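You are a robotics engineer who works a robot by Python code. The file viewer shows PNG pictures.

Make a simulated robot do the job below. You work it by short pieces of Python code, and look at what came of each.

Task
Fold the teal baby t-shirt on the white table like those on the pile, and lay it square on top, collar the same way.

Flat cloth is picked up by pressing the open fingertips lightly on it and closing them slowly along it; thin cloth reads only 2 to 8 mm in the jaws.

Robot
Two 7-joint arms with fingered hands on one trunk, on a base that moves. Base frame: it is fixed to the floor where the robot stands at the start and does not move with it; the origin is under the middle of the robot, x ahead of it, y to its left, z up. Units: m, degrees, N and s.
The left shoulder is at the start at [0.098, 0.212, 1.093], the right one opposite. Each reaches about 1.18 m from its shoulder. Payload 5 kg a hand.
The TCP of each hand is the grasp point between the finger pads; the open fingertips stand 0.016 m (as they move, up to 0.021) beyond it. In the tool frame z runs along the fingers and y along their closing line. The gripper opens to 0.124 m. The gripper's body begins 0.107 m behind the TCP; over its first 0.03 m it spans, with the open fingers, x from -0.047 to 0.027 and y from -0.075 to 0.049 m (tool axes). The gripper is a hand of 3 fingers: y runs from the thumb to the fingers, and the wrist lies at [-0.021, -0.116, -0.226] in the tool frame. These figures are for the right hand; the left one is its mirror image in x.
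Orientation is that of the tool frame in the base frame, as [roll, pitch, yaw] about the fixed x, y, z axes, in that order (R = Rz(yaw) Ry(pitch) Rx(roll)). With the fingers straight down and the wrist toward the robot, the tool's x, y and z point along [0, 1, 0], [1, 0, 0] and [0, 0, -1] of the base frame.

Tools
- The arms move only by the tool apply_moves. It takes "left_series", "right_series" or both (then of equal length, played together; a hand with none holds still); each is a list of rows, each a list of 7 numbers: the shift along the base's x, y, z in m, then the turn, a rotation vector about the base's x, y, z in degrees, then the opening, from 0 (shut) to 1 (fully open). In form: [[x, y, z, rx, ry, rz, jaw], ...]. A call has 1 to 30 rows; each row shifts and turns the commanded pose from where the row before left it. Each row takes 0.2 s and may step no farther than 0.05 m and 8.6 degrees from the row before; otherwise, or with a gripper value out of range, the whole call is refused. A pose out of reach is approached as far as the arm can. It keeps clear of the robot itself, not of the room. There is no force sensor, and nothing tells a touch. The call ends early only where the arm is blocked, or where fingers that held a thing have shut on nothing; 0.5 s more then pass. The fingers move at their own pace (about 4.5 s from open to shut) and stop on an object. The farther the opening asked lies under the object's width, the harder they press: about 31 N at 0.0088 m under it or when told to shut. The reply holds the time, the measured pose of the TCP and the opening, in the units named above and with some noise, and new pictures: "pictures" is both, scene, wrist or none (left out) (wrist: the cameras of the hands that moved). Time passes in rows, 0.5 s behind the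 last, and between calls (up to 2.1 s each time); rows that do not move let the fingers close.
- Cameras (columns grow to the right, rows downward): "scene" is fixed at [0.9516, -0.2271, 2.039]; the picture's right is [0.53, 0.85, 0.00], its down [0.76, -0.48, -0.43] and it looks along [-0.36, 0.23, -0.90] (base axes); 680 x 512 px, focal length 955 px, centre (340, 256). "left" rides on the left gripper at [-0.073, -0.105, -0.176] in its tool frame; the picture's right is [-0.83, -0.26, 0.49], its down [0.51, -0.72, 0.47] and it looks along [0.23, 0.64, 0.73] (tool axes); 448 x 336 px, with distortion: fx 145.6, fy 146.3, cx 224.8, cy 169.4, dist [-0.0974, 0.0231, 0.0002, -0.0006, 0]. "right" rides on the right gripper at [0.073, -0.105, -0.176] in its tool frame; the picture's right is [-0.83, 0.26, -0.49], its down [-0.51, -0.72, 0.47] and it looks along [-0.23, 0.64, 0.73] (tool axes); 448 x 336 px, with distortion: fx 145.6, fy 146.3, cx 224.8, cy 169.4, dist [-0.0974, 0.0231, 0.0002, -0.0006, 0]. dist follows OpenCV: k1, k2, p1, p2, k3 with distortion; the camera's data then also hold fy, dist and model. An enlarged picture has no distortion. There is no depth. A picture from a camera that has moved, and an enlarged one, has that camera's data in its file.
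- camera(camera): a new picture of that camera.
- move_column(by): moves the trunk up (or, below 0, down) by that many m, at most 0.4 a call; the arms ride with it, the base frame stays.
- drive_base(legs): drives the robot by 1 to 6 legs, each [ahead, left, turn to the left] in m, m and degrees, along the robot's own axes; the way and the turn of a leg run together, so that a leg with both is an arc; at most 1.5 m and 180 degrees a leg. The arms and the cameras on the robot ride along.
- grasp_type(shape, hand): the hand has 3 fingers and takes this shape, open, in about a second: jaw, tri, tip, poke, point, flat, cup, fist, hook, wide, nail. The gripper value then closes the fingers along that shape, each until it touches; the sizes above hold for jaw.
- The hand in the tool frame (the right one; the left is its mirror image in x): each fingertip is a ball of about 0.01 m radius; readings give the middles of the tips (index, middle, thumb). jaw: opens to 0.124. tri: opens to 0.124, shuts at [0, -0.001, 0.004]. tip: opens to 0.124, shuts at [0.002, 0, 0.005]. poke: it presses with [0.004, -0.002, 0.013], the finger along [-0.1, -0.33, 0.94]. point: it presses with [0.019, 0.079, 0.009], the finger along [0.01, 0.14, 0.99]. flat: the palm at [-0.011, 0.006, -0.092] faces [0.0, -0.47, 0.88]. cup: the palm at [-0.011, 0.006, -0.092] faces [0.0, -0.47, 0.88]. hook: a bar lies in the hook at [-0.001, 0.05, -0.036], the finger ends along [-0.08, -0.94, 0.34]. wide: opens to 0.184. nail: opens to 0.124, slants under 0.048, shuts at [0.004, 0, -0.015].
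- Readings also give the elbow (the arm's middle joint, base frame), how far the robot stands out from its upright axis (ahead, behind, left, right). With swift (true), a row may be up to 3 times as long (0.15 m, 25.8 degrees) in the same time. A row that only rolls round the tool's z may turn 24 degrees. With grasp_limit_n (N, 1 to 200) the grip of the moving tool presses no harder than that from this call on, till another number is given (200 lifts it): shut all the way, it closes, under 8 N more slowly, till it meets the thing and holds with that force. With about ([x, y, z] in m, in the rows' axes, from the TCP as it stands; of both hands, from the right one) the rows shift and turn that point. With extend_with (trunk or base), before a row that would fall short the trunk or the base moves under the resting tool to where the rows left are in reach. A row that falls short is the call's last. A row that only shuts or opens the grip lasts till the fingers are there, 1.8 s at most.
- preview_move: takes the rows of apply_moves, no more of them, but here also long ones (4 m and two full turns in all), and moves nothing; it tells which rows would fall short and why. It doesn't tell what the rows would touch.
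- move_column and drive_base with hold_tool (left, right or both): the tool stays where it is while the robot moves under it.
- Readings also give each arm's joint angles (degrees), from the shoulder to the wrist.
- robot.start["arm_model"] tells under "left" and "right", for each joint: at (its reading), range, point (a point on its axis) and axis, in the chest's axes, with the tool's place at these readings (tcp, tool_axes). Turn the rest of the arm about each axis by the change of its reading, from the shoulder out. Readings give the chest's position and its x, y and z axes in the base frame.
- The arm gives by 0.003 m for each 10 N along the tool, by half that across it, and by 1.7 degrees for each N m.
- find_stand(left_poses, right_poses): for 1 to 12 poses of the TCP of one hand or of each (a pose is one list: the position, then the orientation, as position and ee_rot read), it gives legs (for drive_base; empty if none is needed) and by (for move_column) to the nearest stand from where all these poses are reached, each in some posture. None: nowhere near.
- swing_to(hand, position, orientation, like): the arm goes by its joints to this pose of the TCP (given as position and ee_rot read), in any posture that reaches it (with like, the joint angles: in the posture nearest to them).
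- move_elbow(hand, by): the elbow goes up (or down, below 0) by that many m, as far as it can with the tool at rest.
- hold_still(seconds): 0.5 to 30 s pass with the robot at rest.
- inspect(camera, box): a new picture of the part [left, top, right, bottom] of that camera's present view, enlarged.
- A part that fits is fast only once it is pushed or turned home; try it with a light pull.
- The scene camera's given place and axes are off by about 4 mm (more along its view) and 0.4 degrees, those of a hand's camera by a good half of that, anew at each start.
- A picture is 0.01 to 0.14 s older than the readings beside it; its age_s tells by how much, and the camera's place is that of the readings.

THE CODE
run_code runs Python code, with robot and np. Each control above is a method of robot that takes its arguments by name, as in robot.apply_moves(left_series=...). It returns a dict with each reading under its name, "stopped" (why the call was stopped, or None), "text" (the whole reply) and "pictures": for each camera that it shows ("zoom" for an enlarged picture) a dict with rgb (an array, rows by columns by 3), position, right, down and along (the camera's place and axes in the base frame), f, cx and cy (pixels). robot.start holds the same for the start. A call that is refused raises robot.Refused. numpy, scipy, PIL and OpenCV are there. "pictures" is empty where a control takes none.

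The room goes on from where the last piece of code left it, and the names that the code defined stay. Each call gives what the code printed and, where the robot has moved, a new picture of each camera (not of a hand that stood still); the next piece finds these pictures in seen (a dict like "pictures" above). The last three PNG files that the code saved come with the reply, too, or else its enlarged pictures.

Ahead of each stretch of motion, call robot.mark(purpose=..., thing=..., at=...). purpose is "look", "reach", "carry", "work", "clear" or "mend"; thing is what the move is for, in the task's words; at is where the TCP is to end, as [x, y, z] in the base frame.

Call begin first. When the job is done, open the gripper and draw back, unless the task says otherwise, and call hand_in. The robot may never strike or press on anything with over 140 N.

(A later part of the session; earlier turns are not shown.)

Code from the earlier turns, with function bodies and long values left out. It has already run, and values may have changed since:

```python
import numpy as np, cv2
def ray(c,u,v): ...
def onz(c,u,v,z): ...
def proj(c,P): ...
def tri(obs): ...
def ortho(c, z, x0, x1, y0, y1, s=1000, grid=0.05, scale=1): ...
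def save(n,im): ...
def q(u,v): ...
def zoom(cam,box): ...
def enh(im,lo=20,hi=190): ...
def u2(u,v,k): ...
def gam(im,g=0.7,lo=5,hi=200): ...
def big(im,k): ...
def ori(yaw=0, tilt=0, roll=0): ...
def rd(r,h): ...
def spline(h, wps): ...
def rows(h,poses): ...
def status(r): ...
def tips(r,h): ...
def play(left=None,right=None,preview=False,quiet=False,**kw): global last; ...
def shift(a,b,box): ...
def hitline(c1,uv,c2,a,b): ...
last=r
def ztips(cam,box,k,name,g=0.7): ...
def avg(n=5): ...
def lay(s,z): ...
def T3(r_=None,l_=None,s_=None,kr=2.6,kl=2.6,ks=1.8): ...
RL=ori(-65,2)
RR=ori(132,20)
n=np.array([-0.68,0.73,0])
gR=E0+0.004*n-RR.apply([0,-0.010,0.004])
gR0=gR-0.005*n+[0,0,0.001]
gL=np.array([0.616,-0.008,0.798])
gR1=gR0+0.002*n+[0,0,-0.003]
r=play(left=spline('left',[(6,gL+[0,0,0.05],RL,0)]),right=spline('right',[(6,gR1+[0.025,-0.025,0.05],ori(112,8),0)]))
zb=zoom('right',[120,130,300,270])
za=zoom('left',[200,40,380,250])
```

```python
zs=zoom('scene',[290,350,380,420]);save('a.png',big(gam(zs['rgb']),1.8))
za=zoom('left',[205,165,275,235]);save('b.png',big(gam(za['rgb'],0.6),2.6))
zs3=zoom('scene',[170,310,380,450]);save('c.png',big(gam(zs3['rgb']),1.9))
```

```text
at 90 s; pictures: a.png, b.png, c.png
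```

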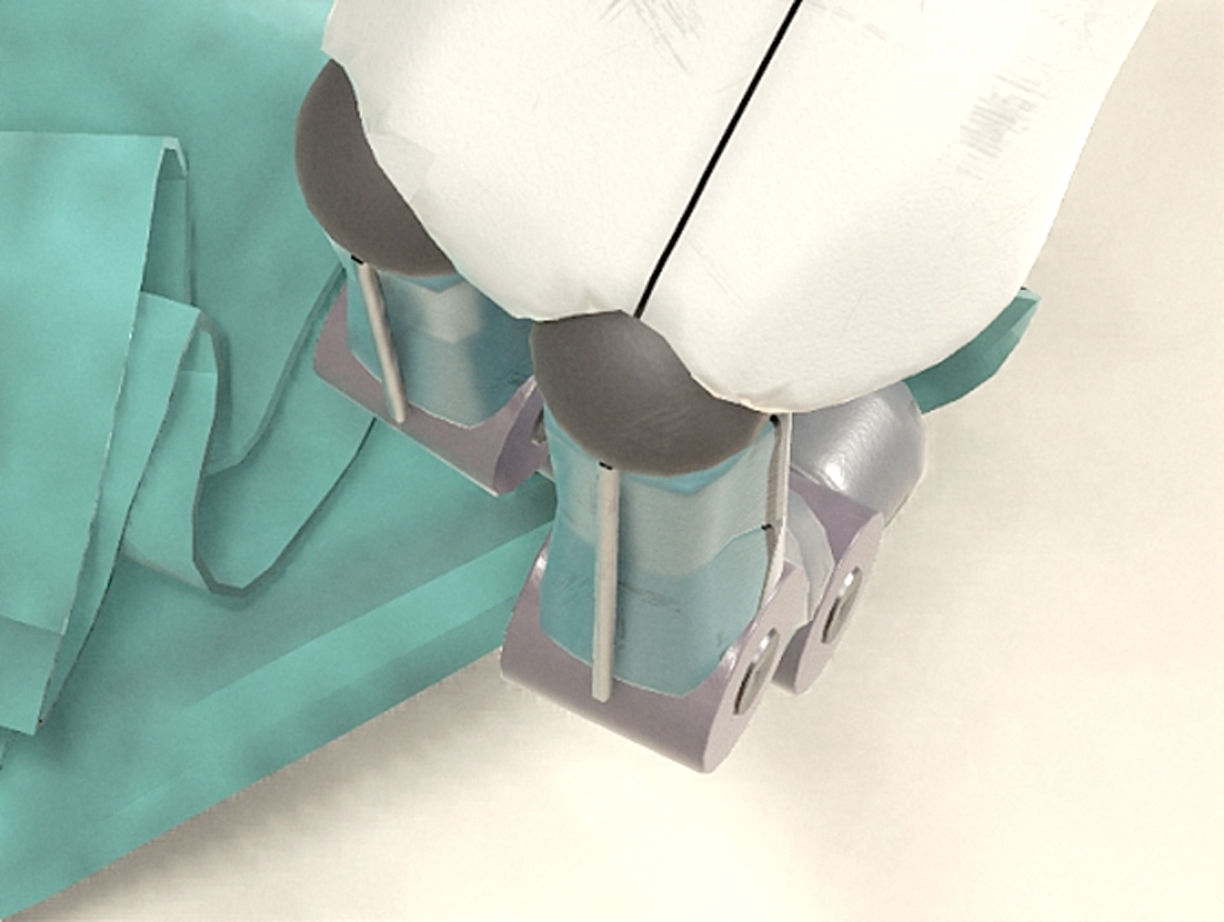

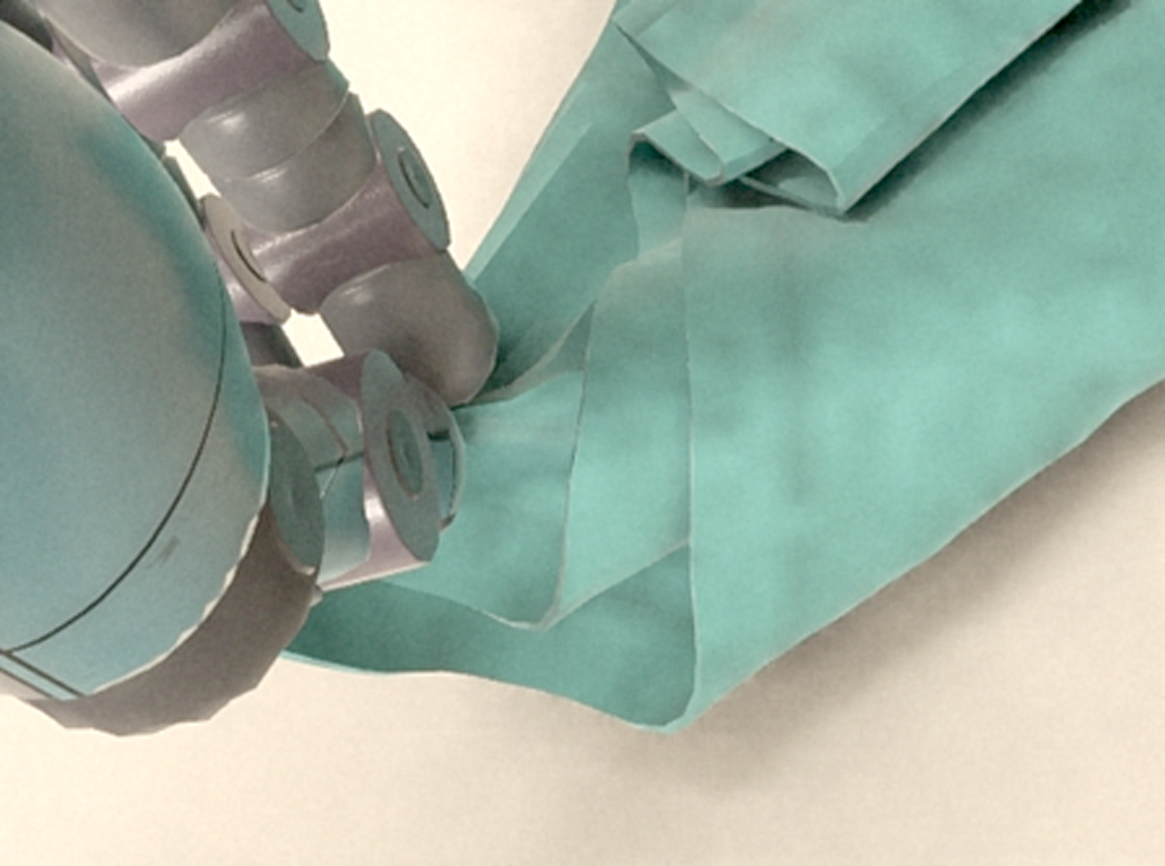

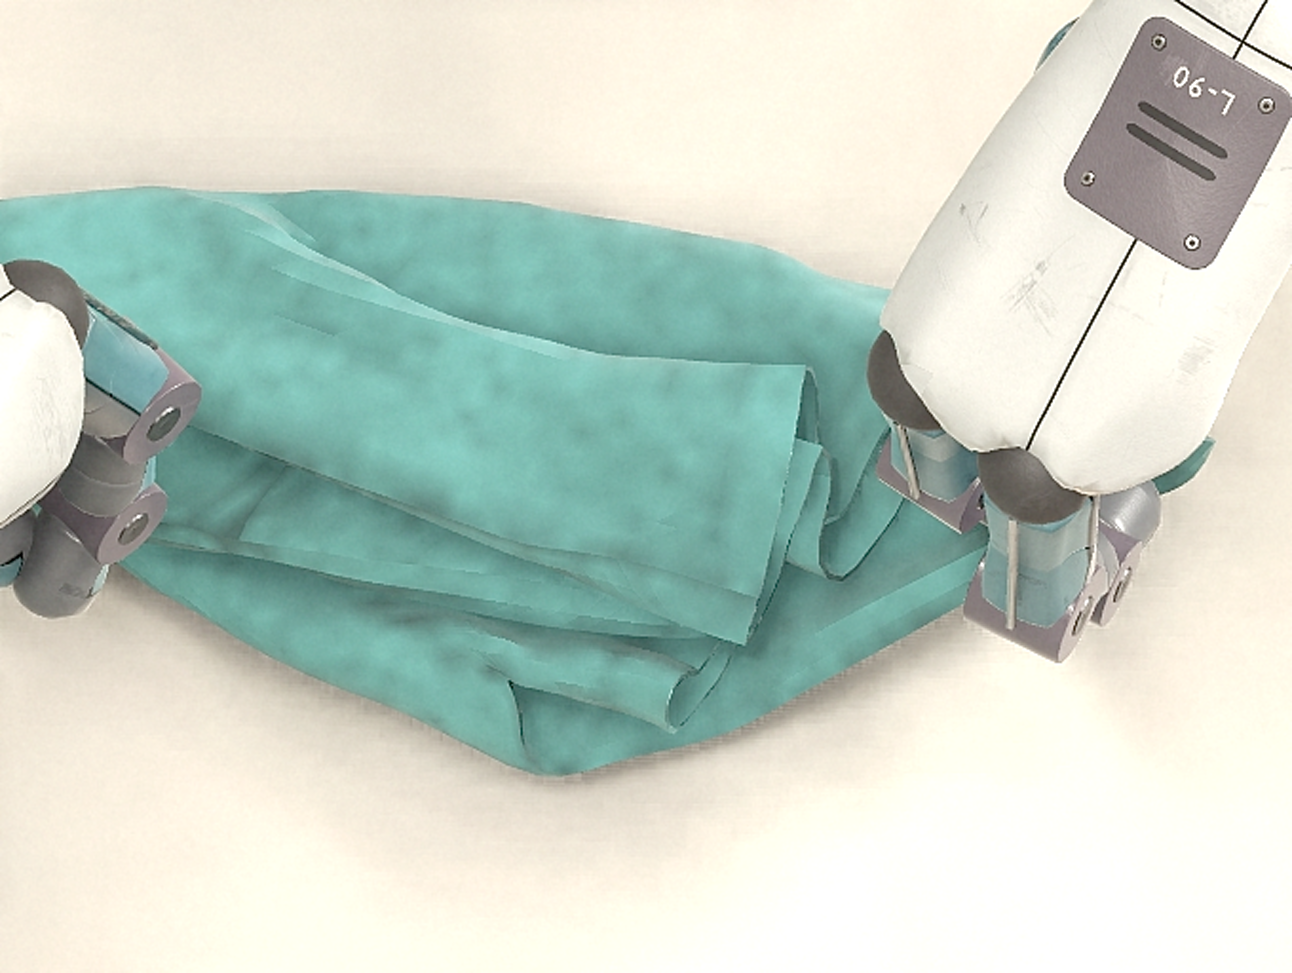

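```python
CL=onz(zs3,*u2(748,645,1.9),0.808);Z=onz(zs3,*u2(805,366,1.9),0.812);Sm=onz(zs3,*u2(480,540,1.9),0.805)
print(CL,Z,Sm)
s=(Sm-CL)[:2];s/=np.linalg.norm(s);w=(Z-CL)[:2];print(s,w,np.linalg.norm(w));w/=np.linalg.norm(w)
gR=np.r_[CL[:2]+0.032*s+0.023*w,0.803];yaw=np.degrees(np.arctan2(-s[1],-s[0]));print(gR,yaw)
RR=ori(yaw+3,2);RL=ori(-28,2,-18)
pr=spline('right',[(6,[0.53,-0.165,0.865],ori(75,4),0.2),(6,gR+[0,0,0.048],RR,0.27)])
pl=spline('left',[(8,[0.620,-0.002,0.838],RL,0)])
pv=play(left=pl+[pl[-1]]*5,right=pr+spline('right',[(1,gR,RR,.27)]),preview=True)
if 'every row' in pv['text']:
    robot.mark(purpose='mend',thing='second hem corner of the teal baby t-shirt',at=gR.tolist())
    r=play(left=pl,right=pr)
    zb=ztips('right',[140,130,270,250],2.6,'a.png');za=ztips('left',[215,110,345,240],2.6,'b.png')
```

```text
[ 0.60570869 -0.08461308  0.808     ] [ 0.55931575 -0.0418332   0.812     ] [ 0.55335812 -0.12149698  0.805     ]
[-0.81747839 -0.57595926] [-0.04639294  0.04277987] 0.06310643970845183
[ 0.56264084 -0.08745206  0.803     ] 35.16683779722906
left rows 13 max step 0.002 6.7
right rows 13 max step 0.048 7.6
every row is in reach
left fingertips at the last pose, as now bent (base frame): [[0.625, -0.014, 0.837], [0.634, 0.007, 0.829], [0.617, 0.001, 0.836]]
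right fingertips at the last pose, as now bent (base frame): [[0.556, -0.079, 0.799], [0.577, -0.098, 0.8], [0.566, -0.087, 0.808]]
t 92.7 stopped None
left [ 0.6208 -0.0017  0.8382] err mm [0.8 0.3 0.2] deg 0.4 grip 0.0 elbow [0.4011, 0.5061, 1.232] q [91.3, 41.8, -109.8, 107.9, 36.6, -29.9, 73.8]
right [ 0.563  -0.0877  0.8514] err mm [ 0.4 -0.2  0.4] deg 0.1 grip 0.032 elbow [0.1629, -0.4681, 0.953] q [29.7, 34.7, -32.4, 121.0, 34.2, -70.4, 7.2]
at 94 s; pictures: scene, right, left, a.png, b.png
```

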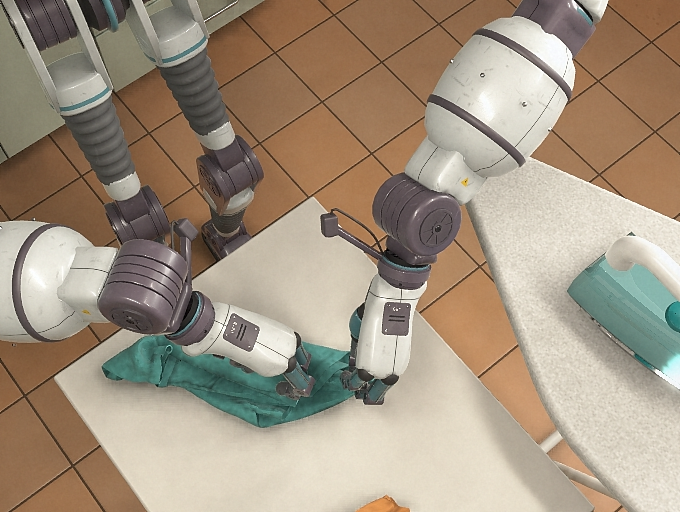

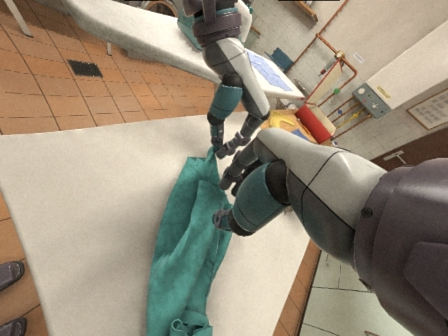

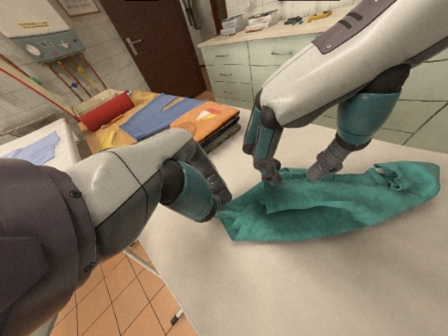

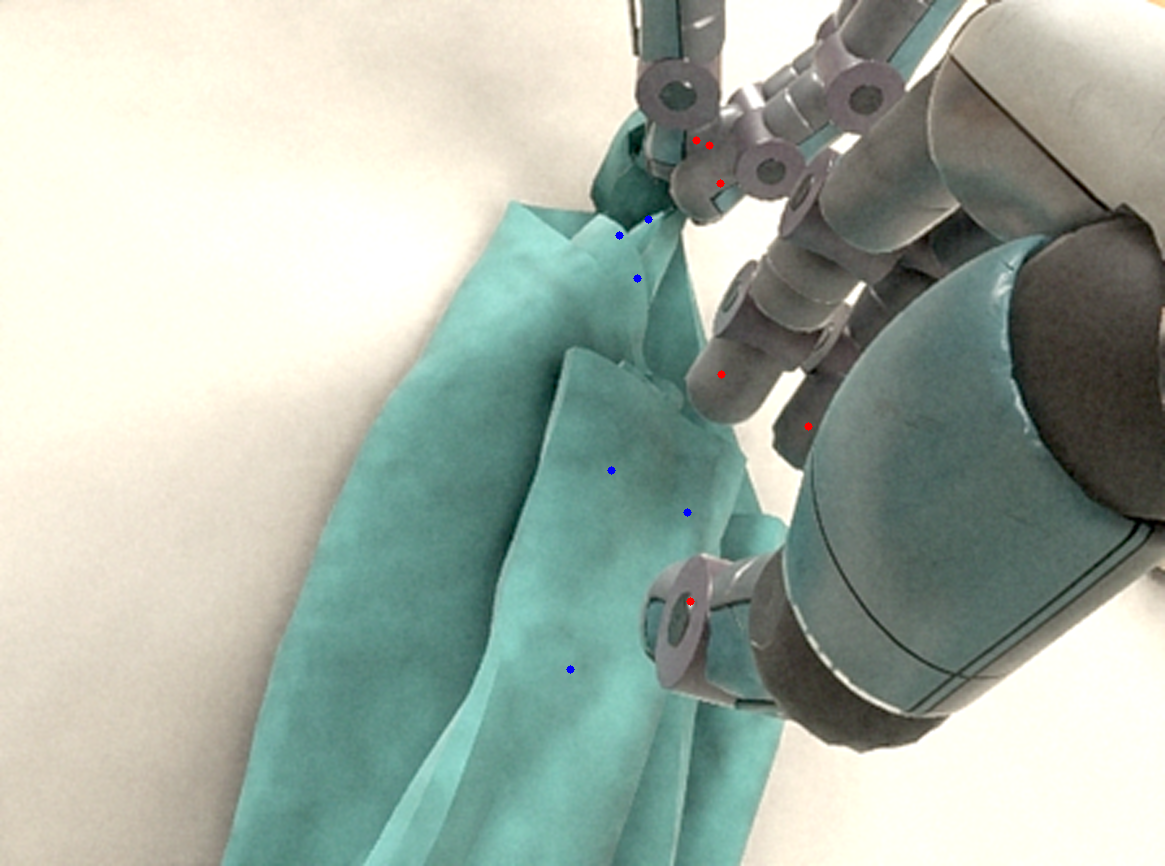

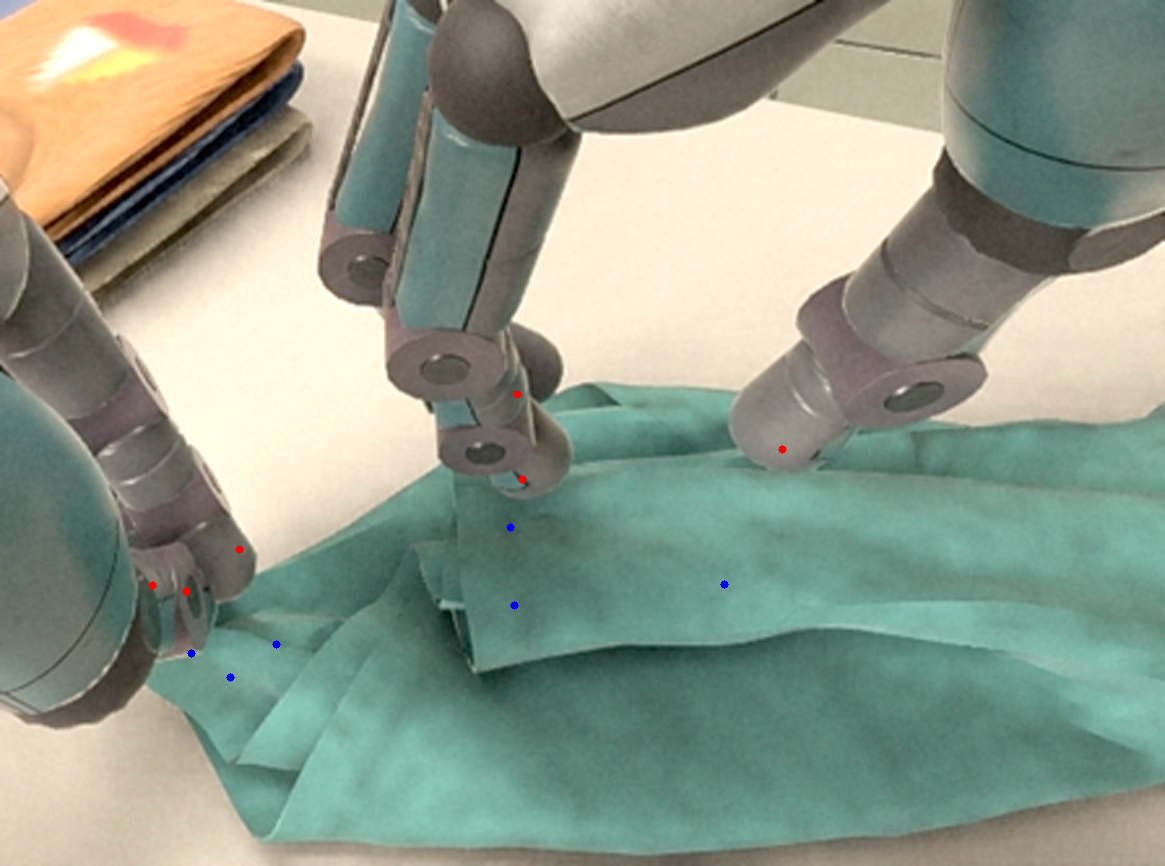

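```python
print(last['left_fingertips'])
zb2=zoom('right',[180,125,250,185]);save('a.png',big(gam(zb2['rgb'],0.6),2.6))
zs=zoom('scene',[300,345,400,420]);save('b.png',big(gam(zs['rgb']),1.8))
za2=zoom('left',[200,180,280,250]);save('c.png',big(gam(za2['rgb'],0.6),2.6))
```

```text
[[-0.0098, 0.0041, 0.0027], [0.0166, 0.0096, 0.0063], [0.005, -0.0009, -0.0004]]
at 94 s; pictures: a.png, b.png, c.png
```

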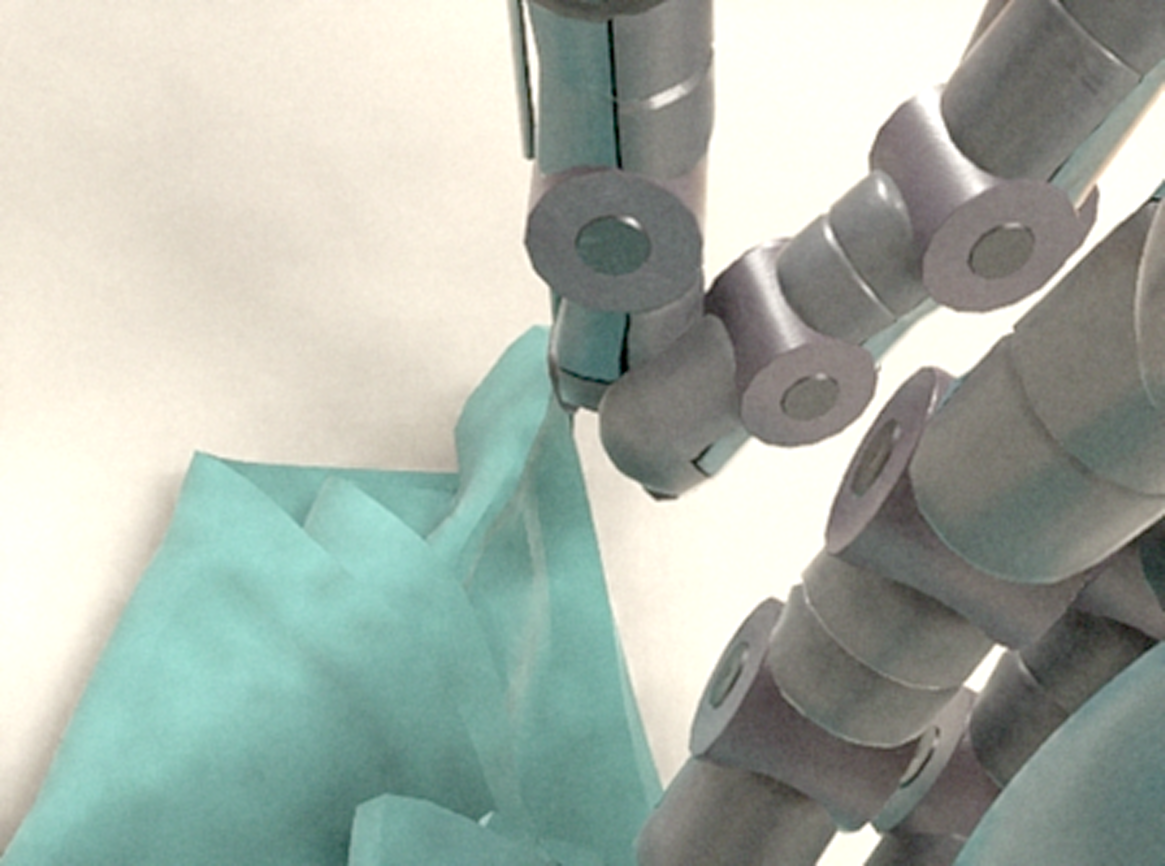

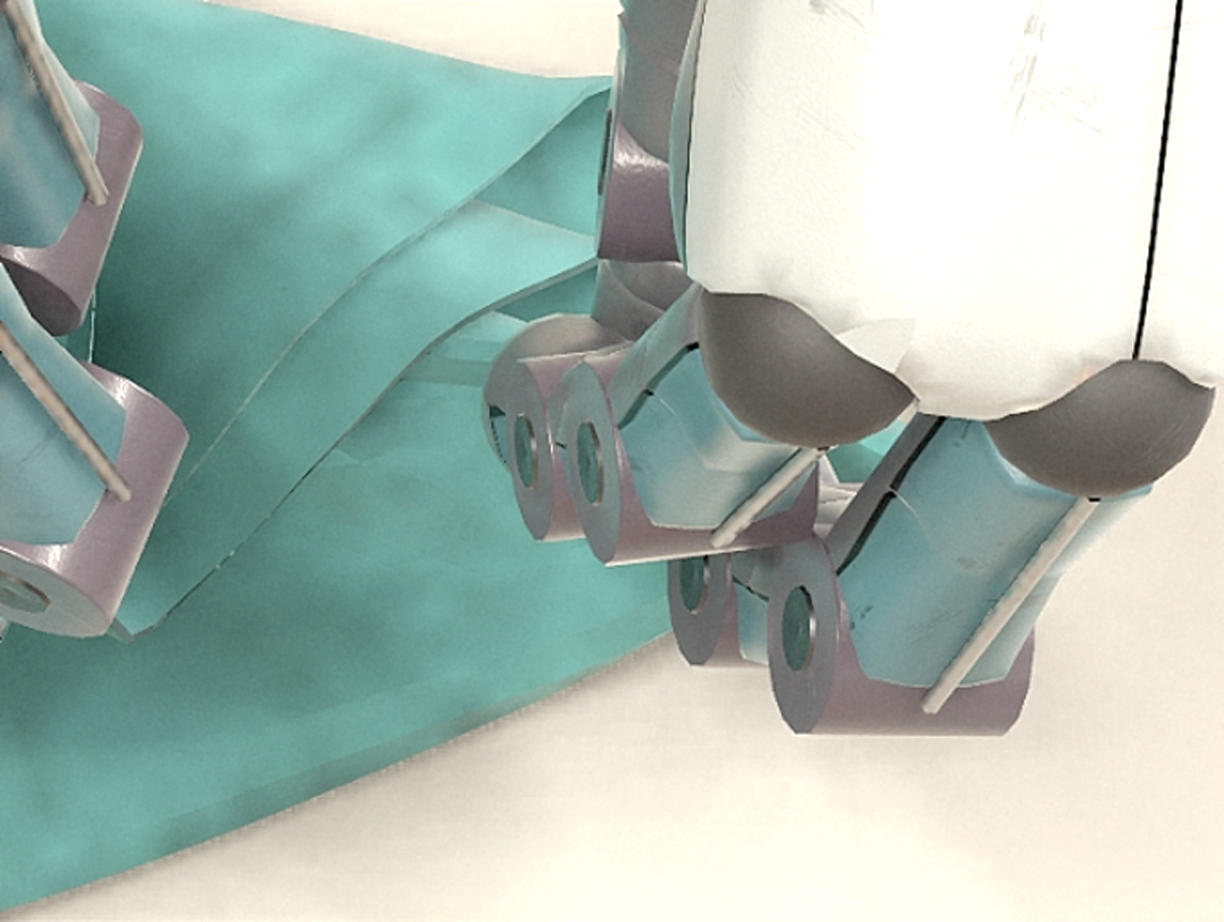

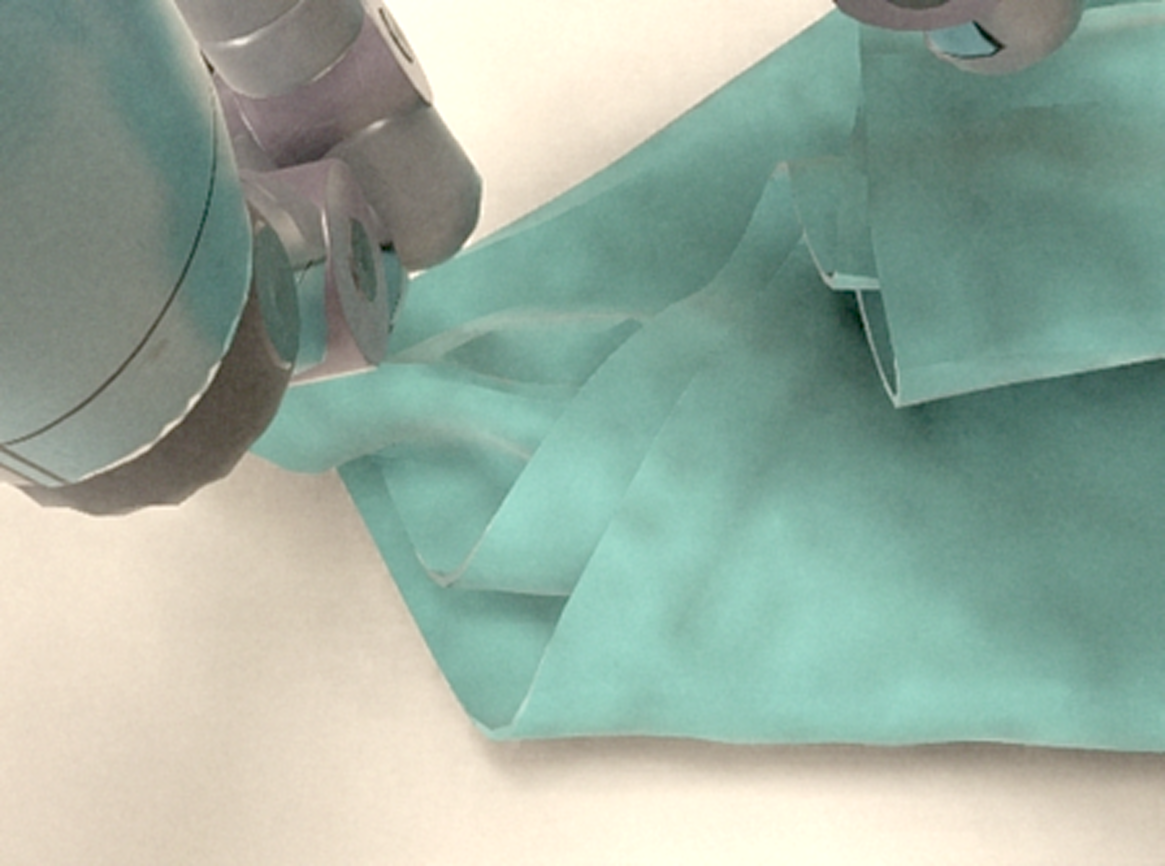

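```python
gR=np.r_[CL[:2]+0.042*s+0.026*w,0.801]
robot.mark(purpose='mend',thing='top flap of the teal baby t-shirt',at=gR.tolist())
r=play(left=spline('left',[(9,[0.645,0.035,0.875],ori(-45,2,-8),0.36)]),right=spline('right',[(4,gR+[0,0,0.032],RR,.4),(5,gR,RR,.4)]),grasp_limit_n=10)
print(tips(r,'right'))
zb=ztips('right',[150,140,270,260],2.6,'a.png');za=ztips('left',[230,100,350,200],2.6,'b.png')
```

```text
t 96.8 stopped None
left [0.6462 0.0356 0.8747] err mm [ 1.2  0.6 -0.3] deg 0.2 grip 0.0448 elbow [0.431, 0.485, 1.343] q [109.9, 38.2, -127.2, 105.8, 54.5, -19.1, 50.6]
right [ 0.5528 -0.091   0.8011] err mm [0.5 0.2 0.1] deg 0.2 grip 0.049 elbow [0.1369, -0.4689, 0.9451] q [26.0, 34.9, -33.4, 118.2, 32.0, -64.8, 5.6]
[[ 0.574  -0.0627  0.7974]
 [ 0.5883 -0.0819  0.7978]
 [ 0.5248 -0.1124  0.7963]]
at 97 s; pictures: scene, right, left, a.png, b.png
```

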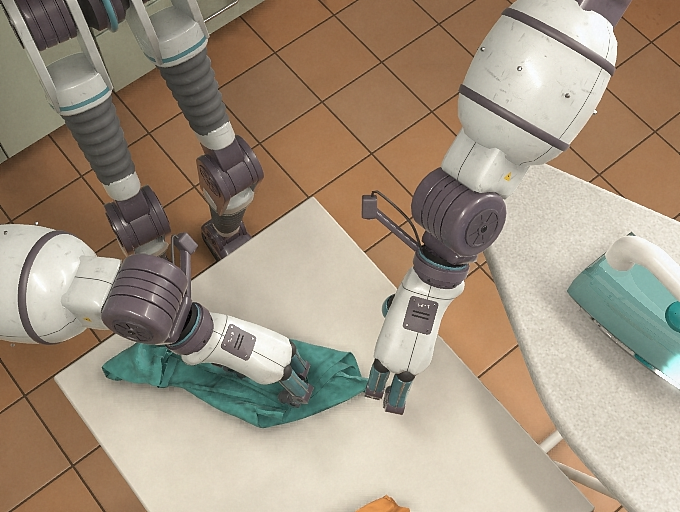

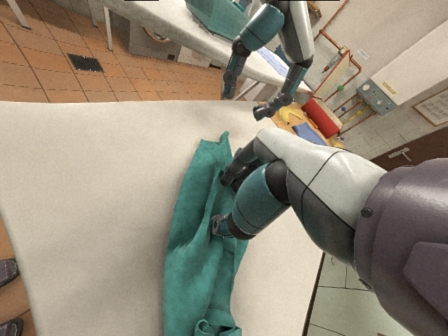

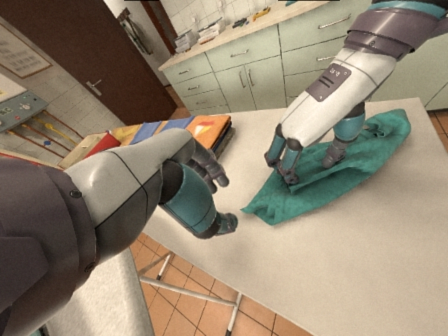

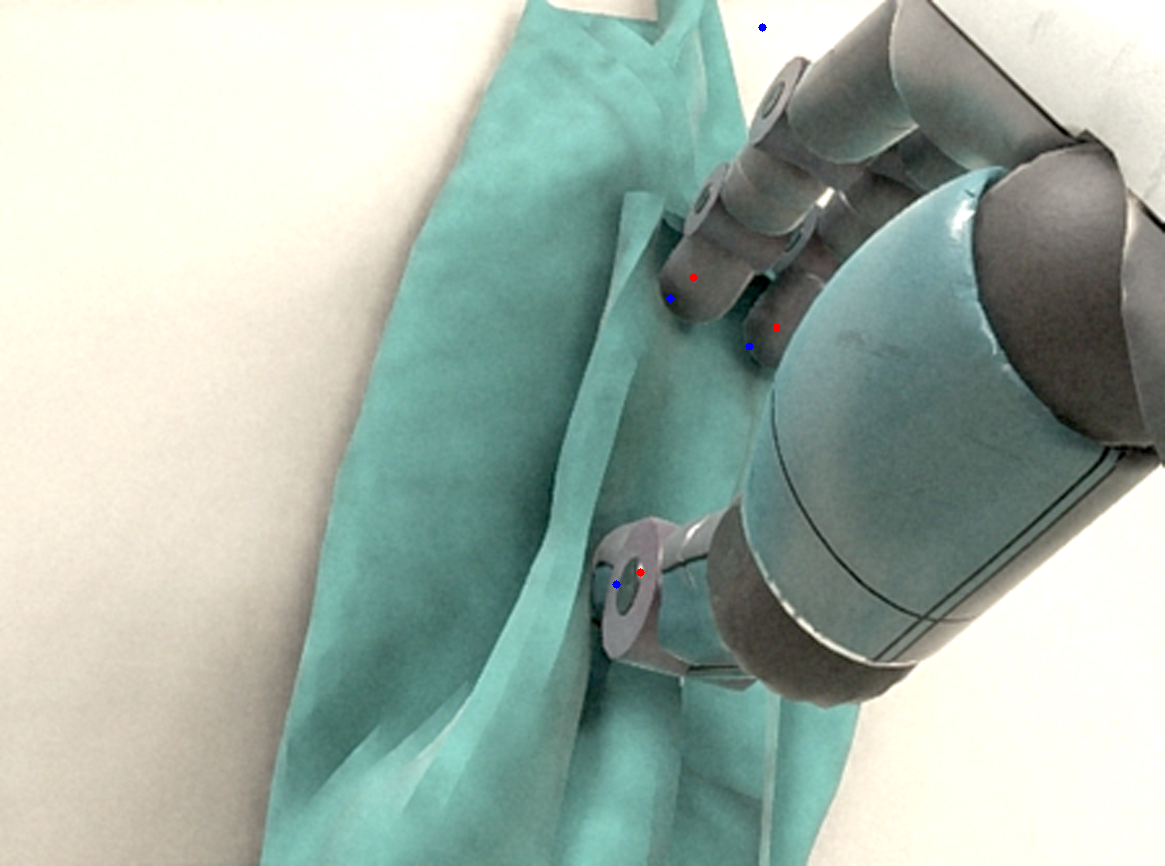

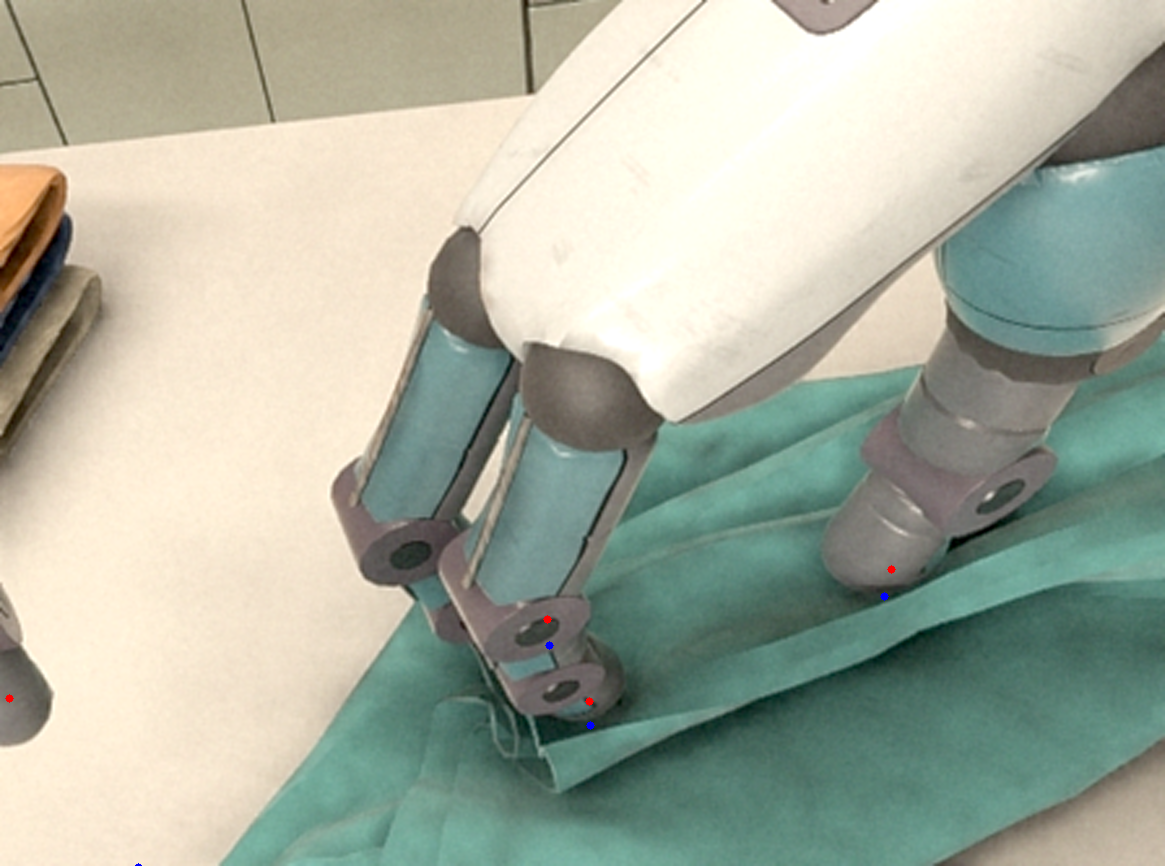

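```python
gR[2]=0.799
r=play(right=spline('right',[(2,gR,RR,.4)]),grasp_limit_n=10)
if r['right_position'][2]-gR[2]<0.0005:
    gR[2]=0.7975; r=play(right=spline('right',[(1,gR,RR,.4)]))
r=play(right=spline('right',[(10,gR,RR,0),(3,gR,RR,0)]))
print(r['right_fingertips'])
robot.mark(purpose='work',thing='teal baby t-shirt: turn the top flap off the shoulder',at=[0.46,-0.02,0.85])
r=play(right=spline('right',[(5,gR+[-0.012,0.01,0.055],RR,0)]))
print(r['right_fingertips'])
zb=zoom('right',[130,130,270,270]);save('a.png',big(gam(zb['rgb']),2.6));za=zoom('left',[235,80,385,230]);save('b.png',big(gam(za['rgb']),2.6))
zs=zoom('scene',[170,310,380,450]);save('c.png',big(gam(zs['rgb']),1.9))
```

```text
t 97.8 stopped None
left [0.6461 0.0355 0.8748] err mm [ 1.1  0.5 -0.2] deg 0.1 grip 0.0448 elbow [0.4321, 0.4849, 1.3429] q [109.8, 38.1, -127.2, 105.8, 54.5, -19.1, 50.6]
right [ 0.5525 -0.0909  0.8004] err mm [0.2 0.3 1.4] deg 0.2 grip 0.0492 elbow [0.1369, -0.4689, 0.9451] q [25.9, 34.9, -33.4, 118.2, 31.9, -64.6, 5.6]
t 101.1 stopped None
left [0.646  0.0355 0.8749] err mm [ 1.   0.5 -0.1] deg 0.1 grip 0.0448 elbow [0.4309, 0.4851, 1.3431] q [109.8, 38.2, -127.2, 105.8, 54.5, -19.2, 50.6]
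right [ 0.5528 -0.091   0.8   ] err mm [0.5 0.2 1. ] deg 0.2 grip 0.0096 elbow [0.1369, -0.4689, 0.9451] q [25.9, 34.9, -33.4, 118.1, 31.9, -64.6, 5.6]
[[0.0083, 0.0122, 0.0044], [-0.0146, 0.0128, 0.004], [0.0013, -0.0089, 0.002]]
t 102.8 stopped None
left [0.6461 0.0355 0.8749] err mm [ 1.1  0.5 -0.1] deg 0.1 grip 0.0448 elbow [0.4309, 0.4851, 1.3431] q [109.8, 38.2, -127.2, 105.9, 54.5, -19.2, 50.6]
right [ 0.5405 -0.0809  0.8541] err mm [0.2 0.3 0.1] deg 0.2 grip 0.0092 elbow [0.1509, -0.4699, 0.95] q [28.0, 34.9, -32.7, 124.1, 32.4, -71.4, 8.8]
[[0.0083, 0.0122, 0.0044], [-0.0151, 0.012, 0.0036], [0.0013, -0.0089, 0.002]]
at 103 s; pictures: scene, right, a.png, b.png, c.png
```

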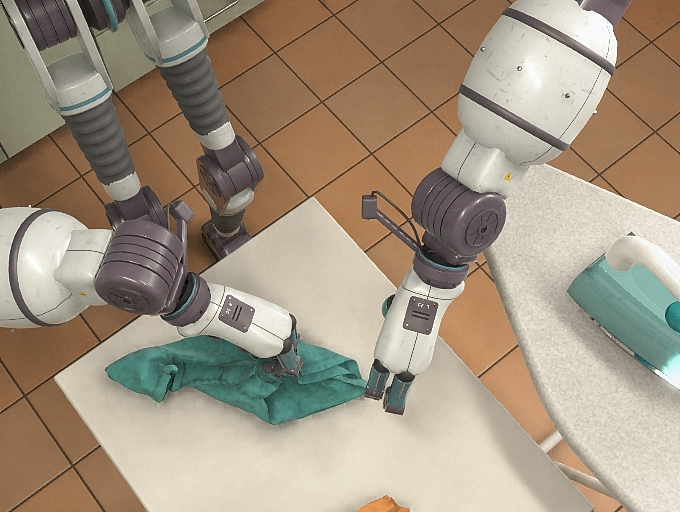

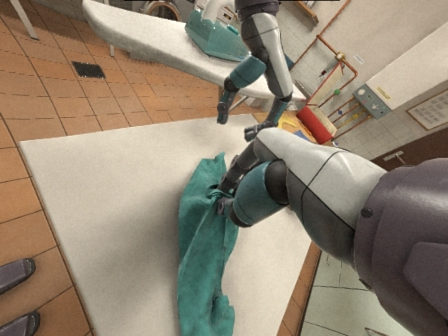

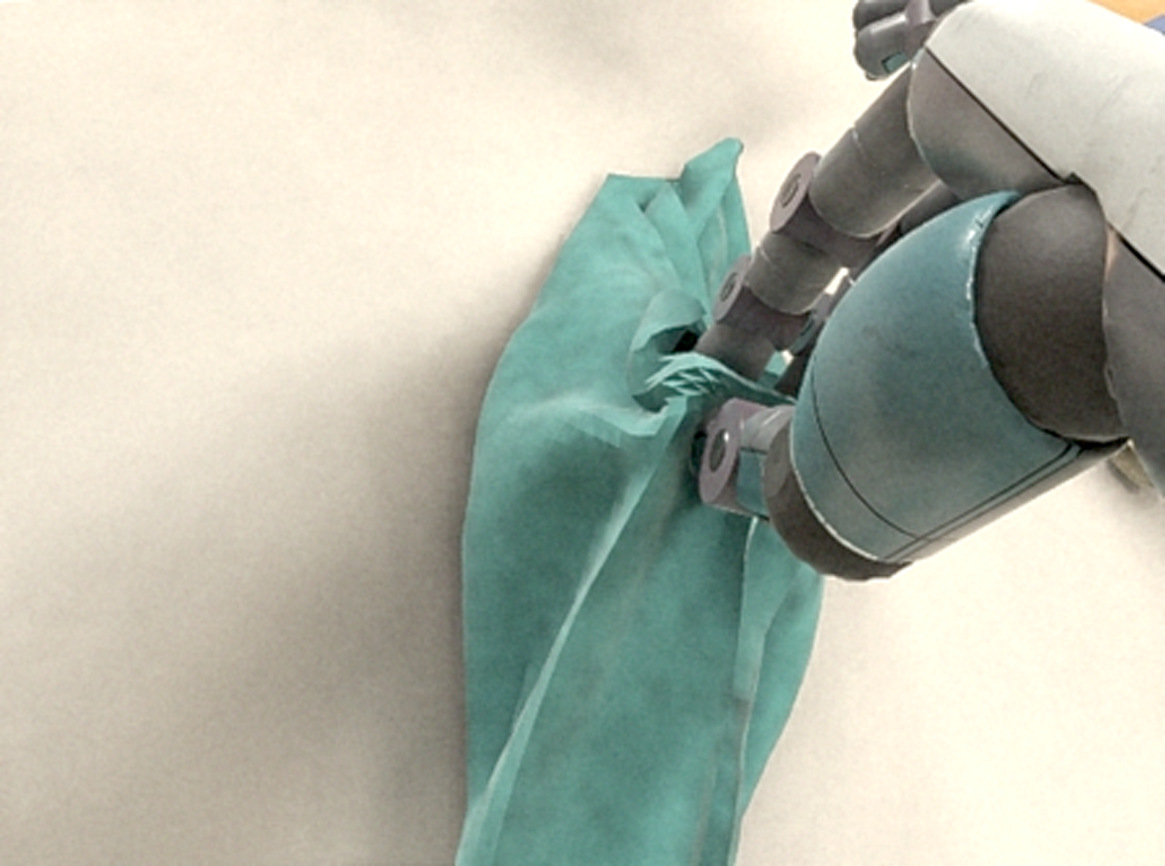

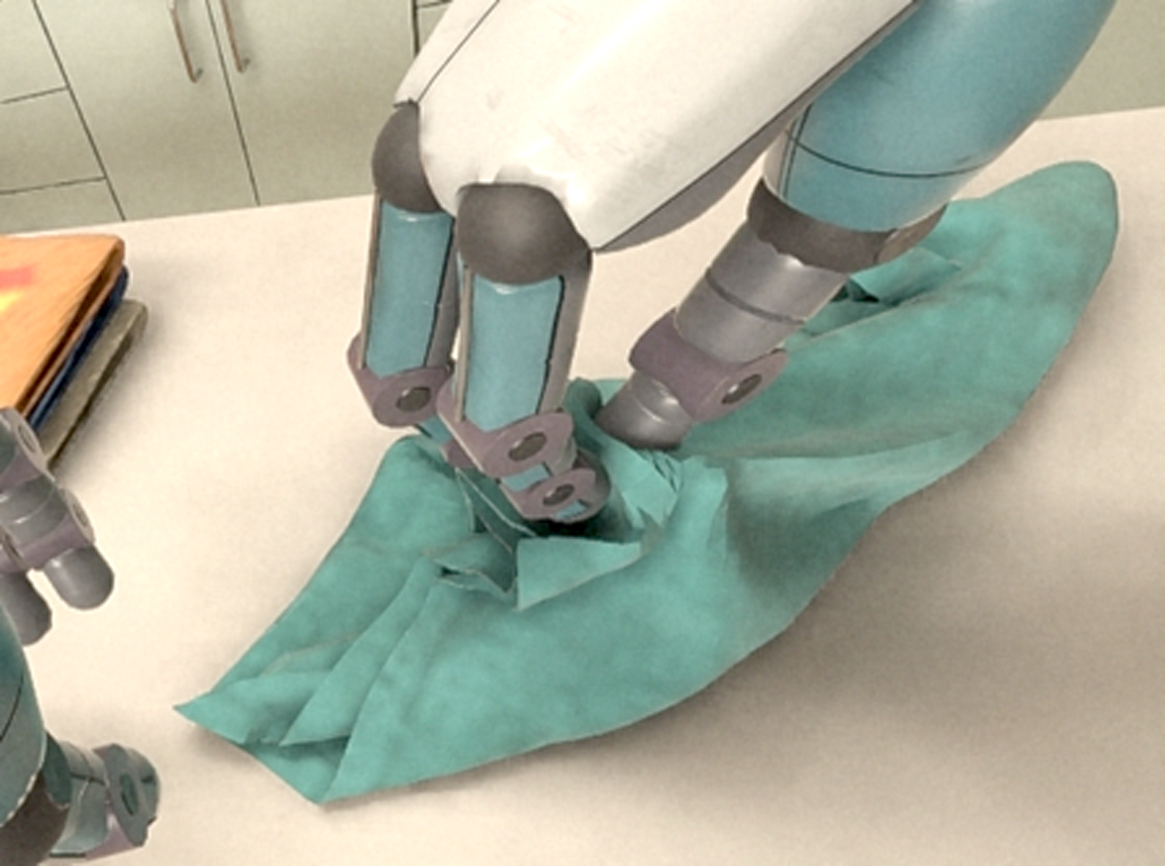

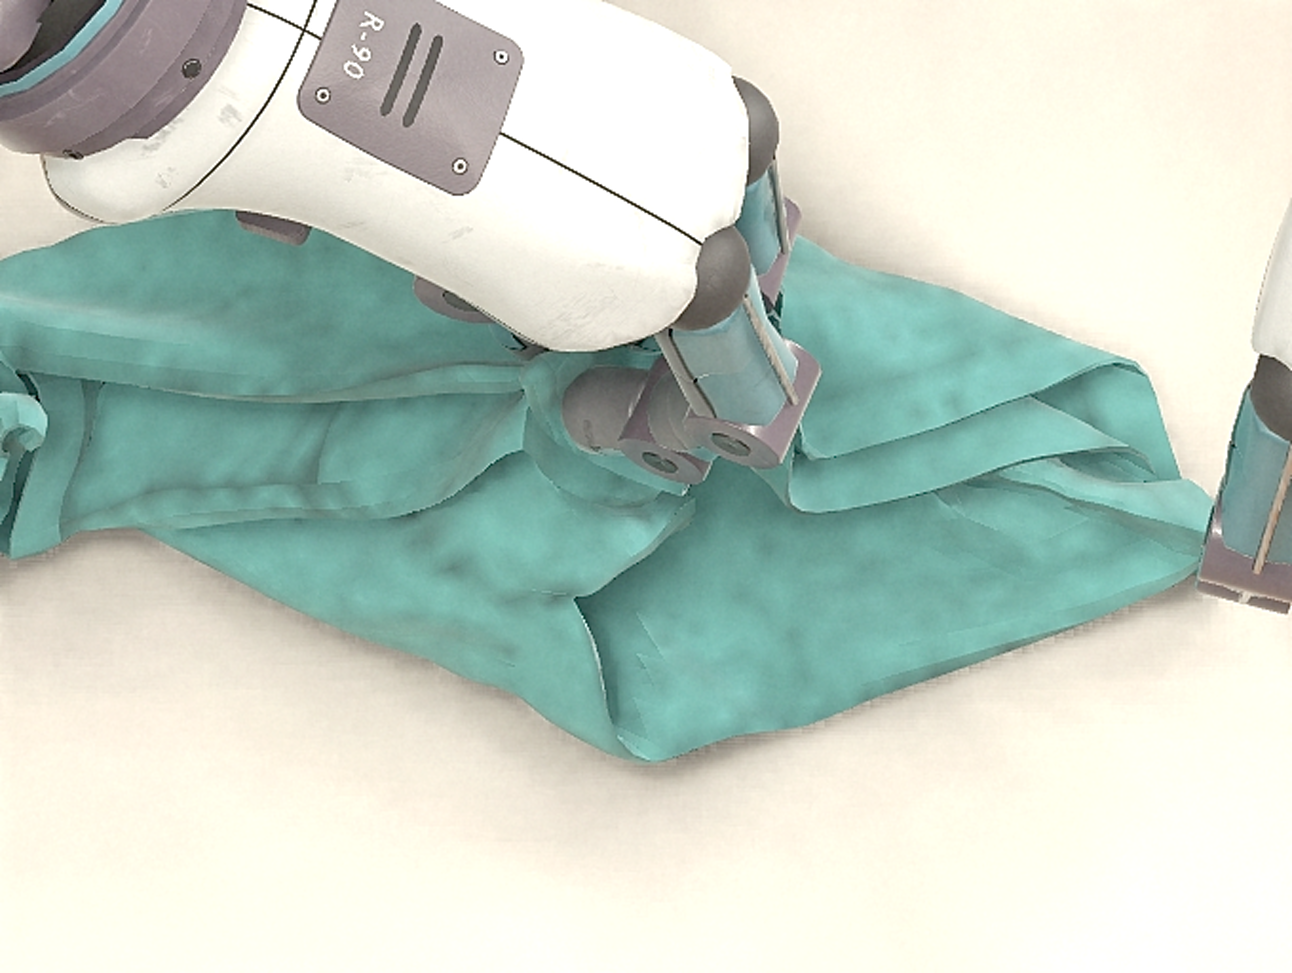

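```python
p=np.array([0.535,-0.078,0.832])
robot.mark(purpose='mend',thing='teal baby t-shirt: set the flap down',at=p.tolist())
pr=spline('right',[(3,p,RR,0),(5,p,RR,0.3),(4,p+[-0.005,-0.015,0.06],ori(45,2),0.36),(5,[0.50,-0.185,0.89],ori(55,2),0.36)])
r=play(right=pr)
zb=zoom('right',[120,110,280,300]);save('a.png',big(gam(zb['rgb']),2.6));za=zoom('left',[230,90,430,240]);save('b.png',big(gam(za['rgb']),2.6))
zs=zoom('scene',[170,310,380,450]);save('c.png',big(gam(zs['rgb']),1.9))
```

```text
t 108.7 stopped None
left [0.6459 0.0354 0.8749] err mm [ 0.9  0.4 -0.1] deg 0.1 grip 0.0448 elbow [0.4309, 0.4851, 1.3431] q [109.8, 38.2, -127.2, 105.8, 54.5, -19.1, 50.6]
right [ 0.5003 -0.1856  0.8897] err mm [ 0.3 -0.6 -0.3] deg 0.3 grip 0.0428 elbow [0.1129, -0.5851, 1.045] q [24.2, 53.0, -25.1, 127.1, 59.8, -62.6, -11.7]
at 109 s; pictures: scene, right, a.png, b.png, c.png
```

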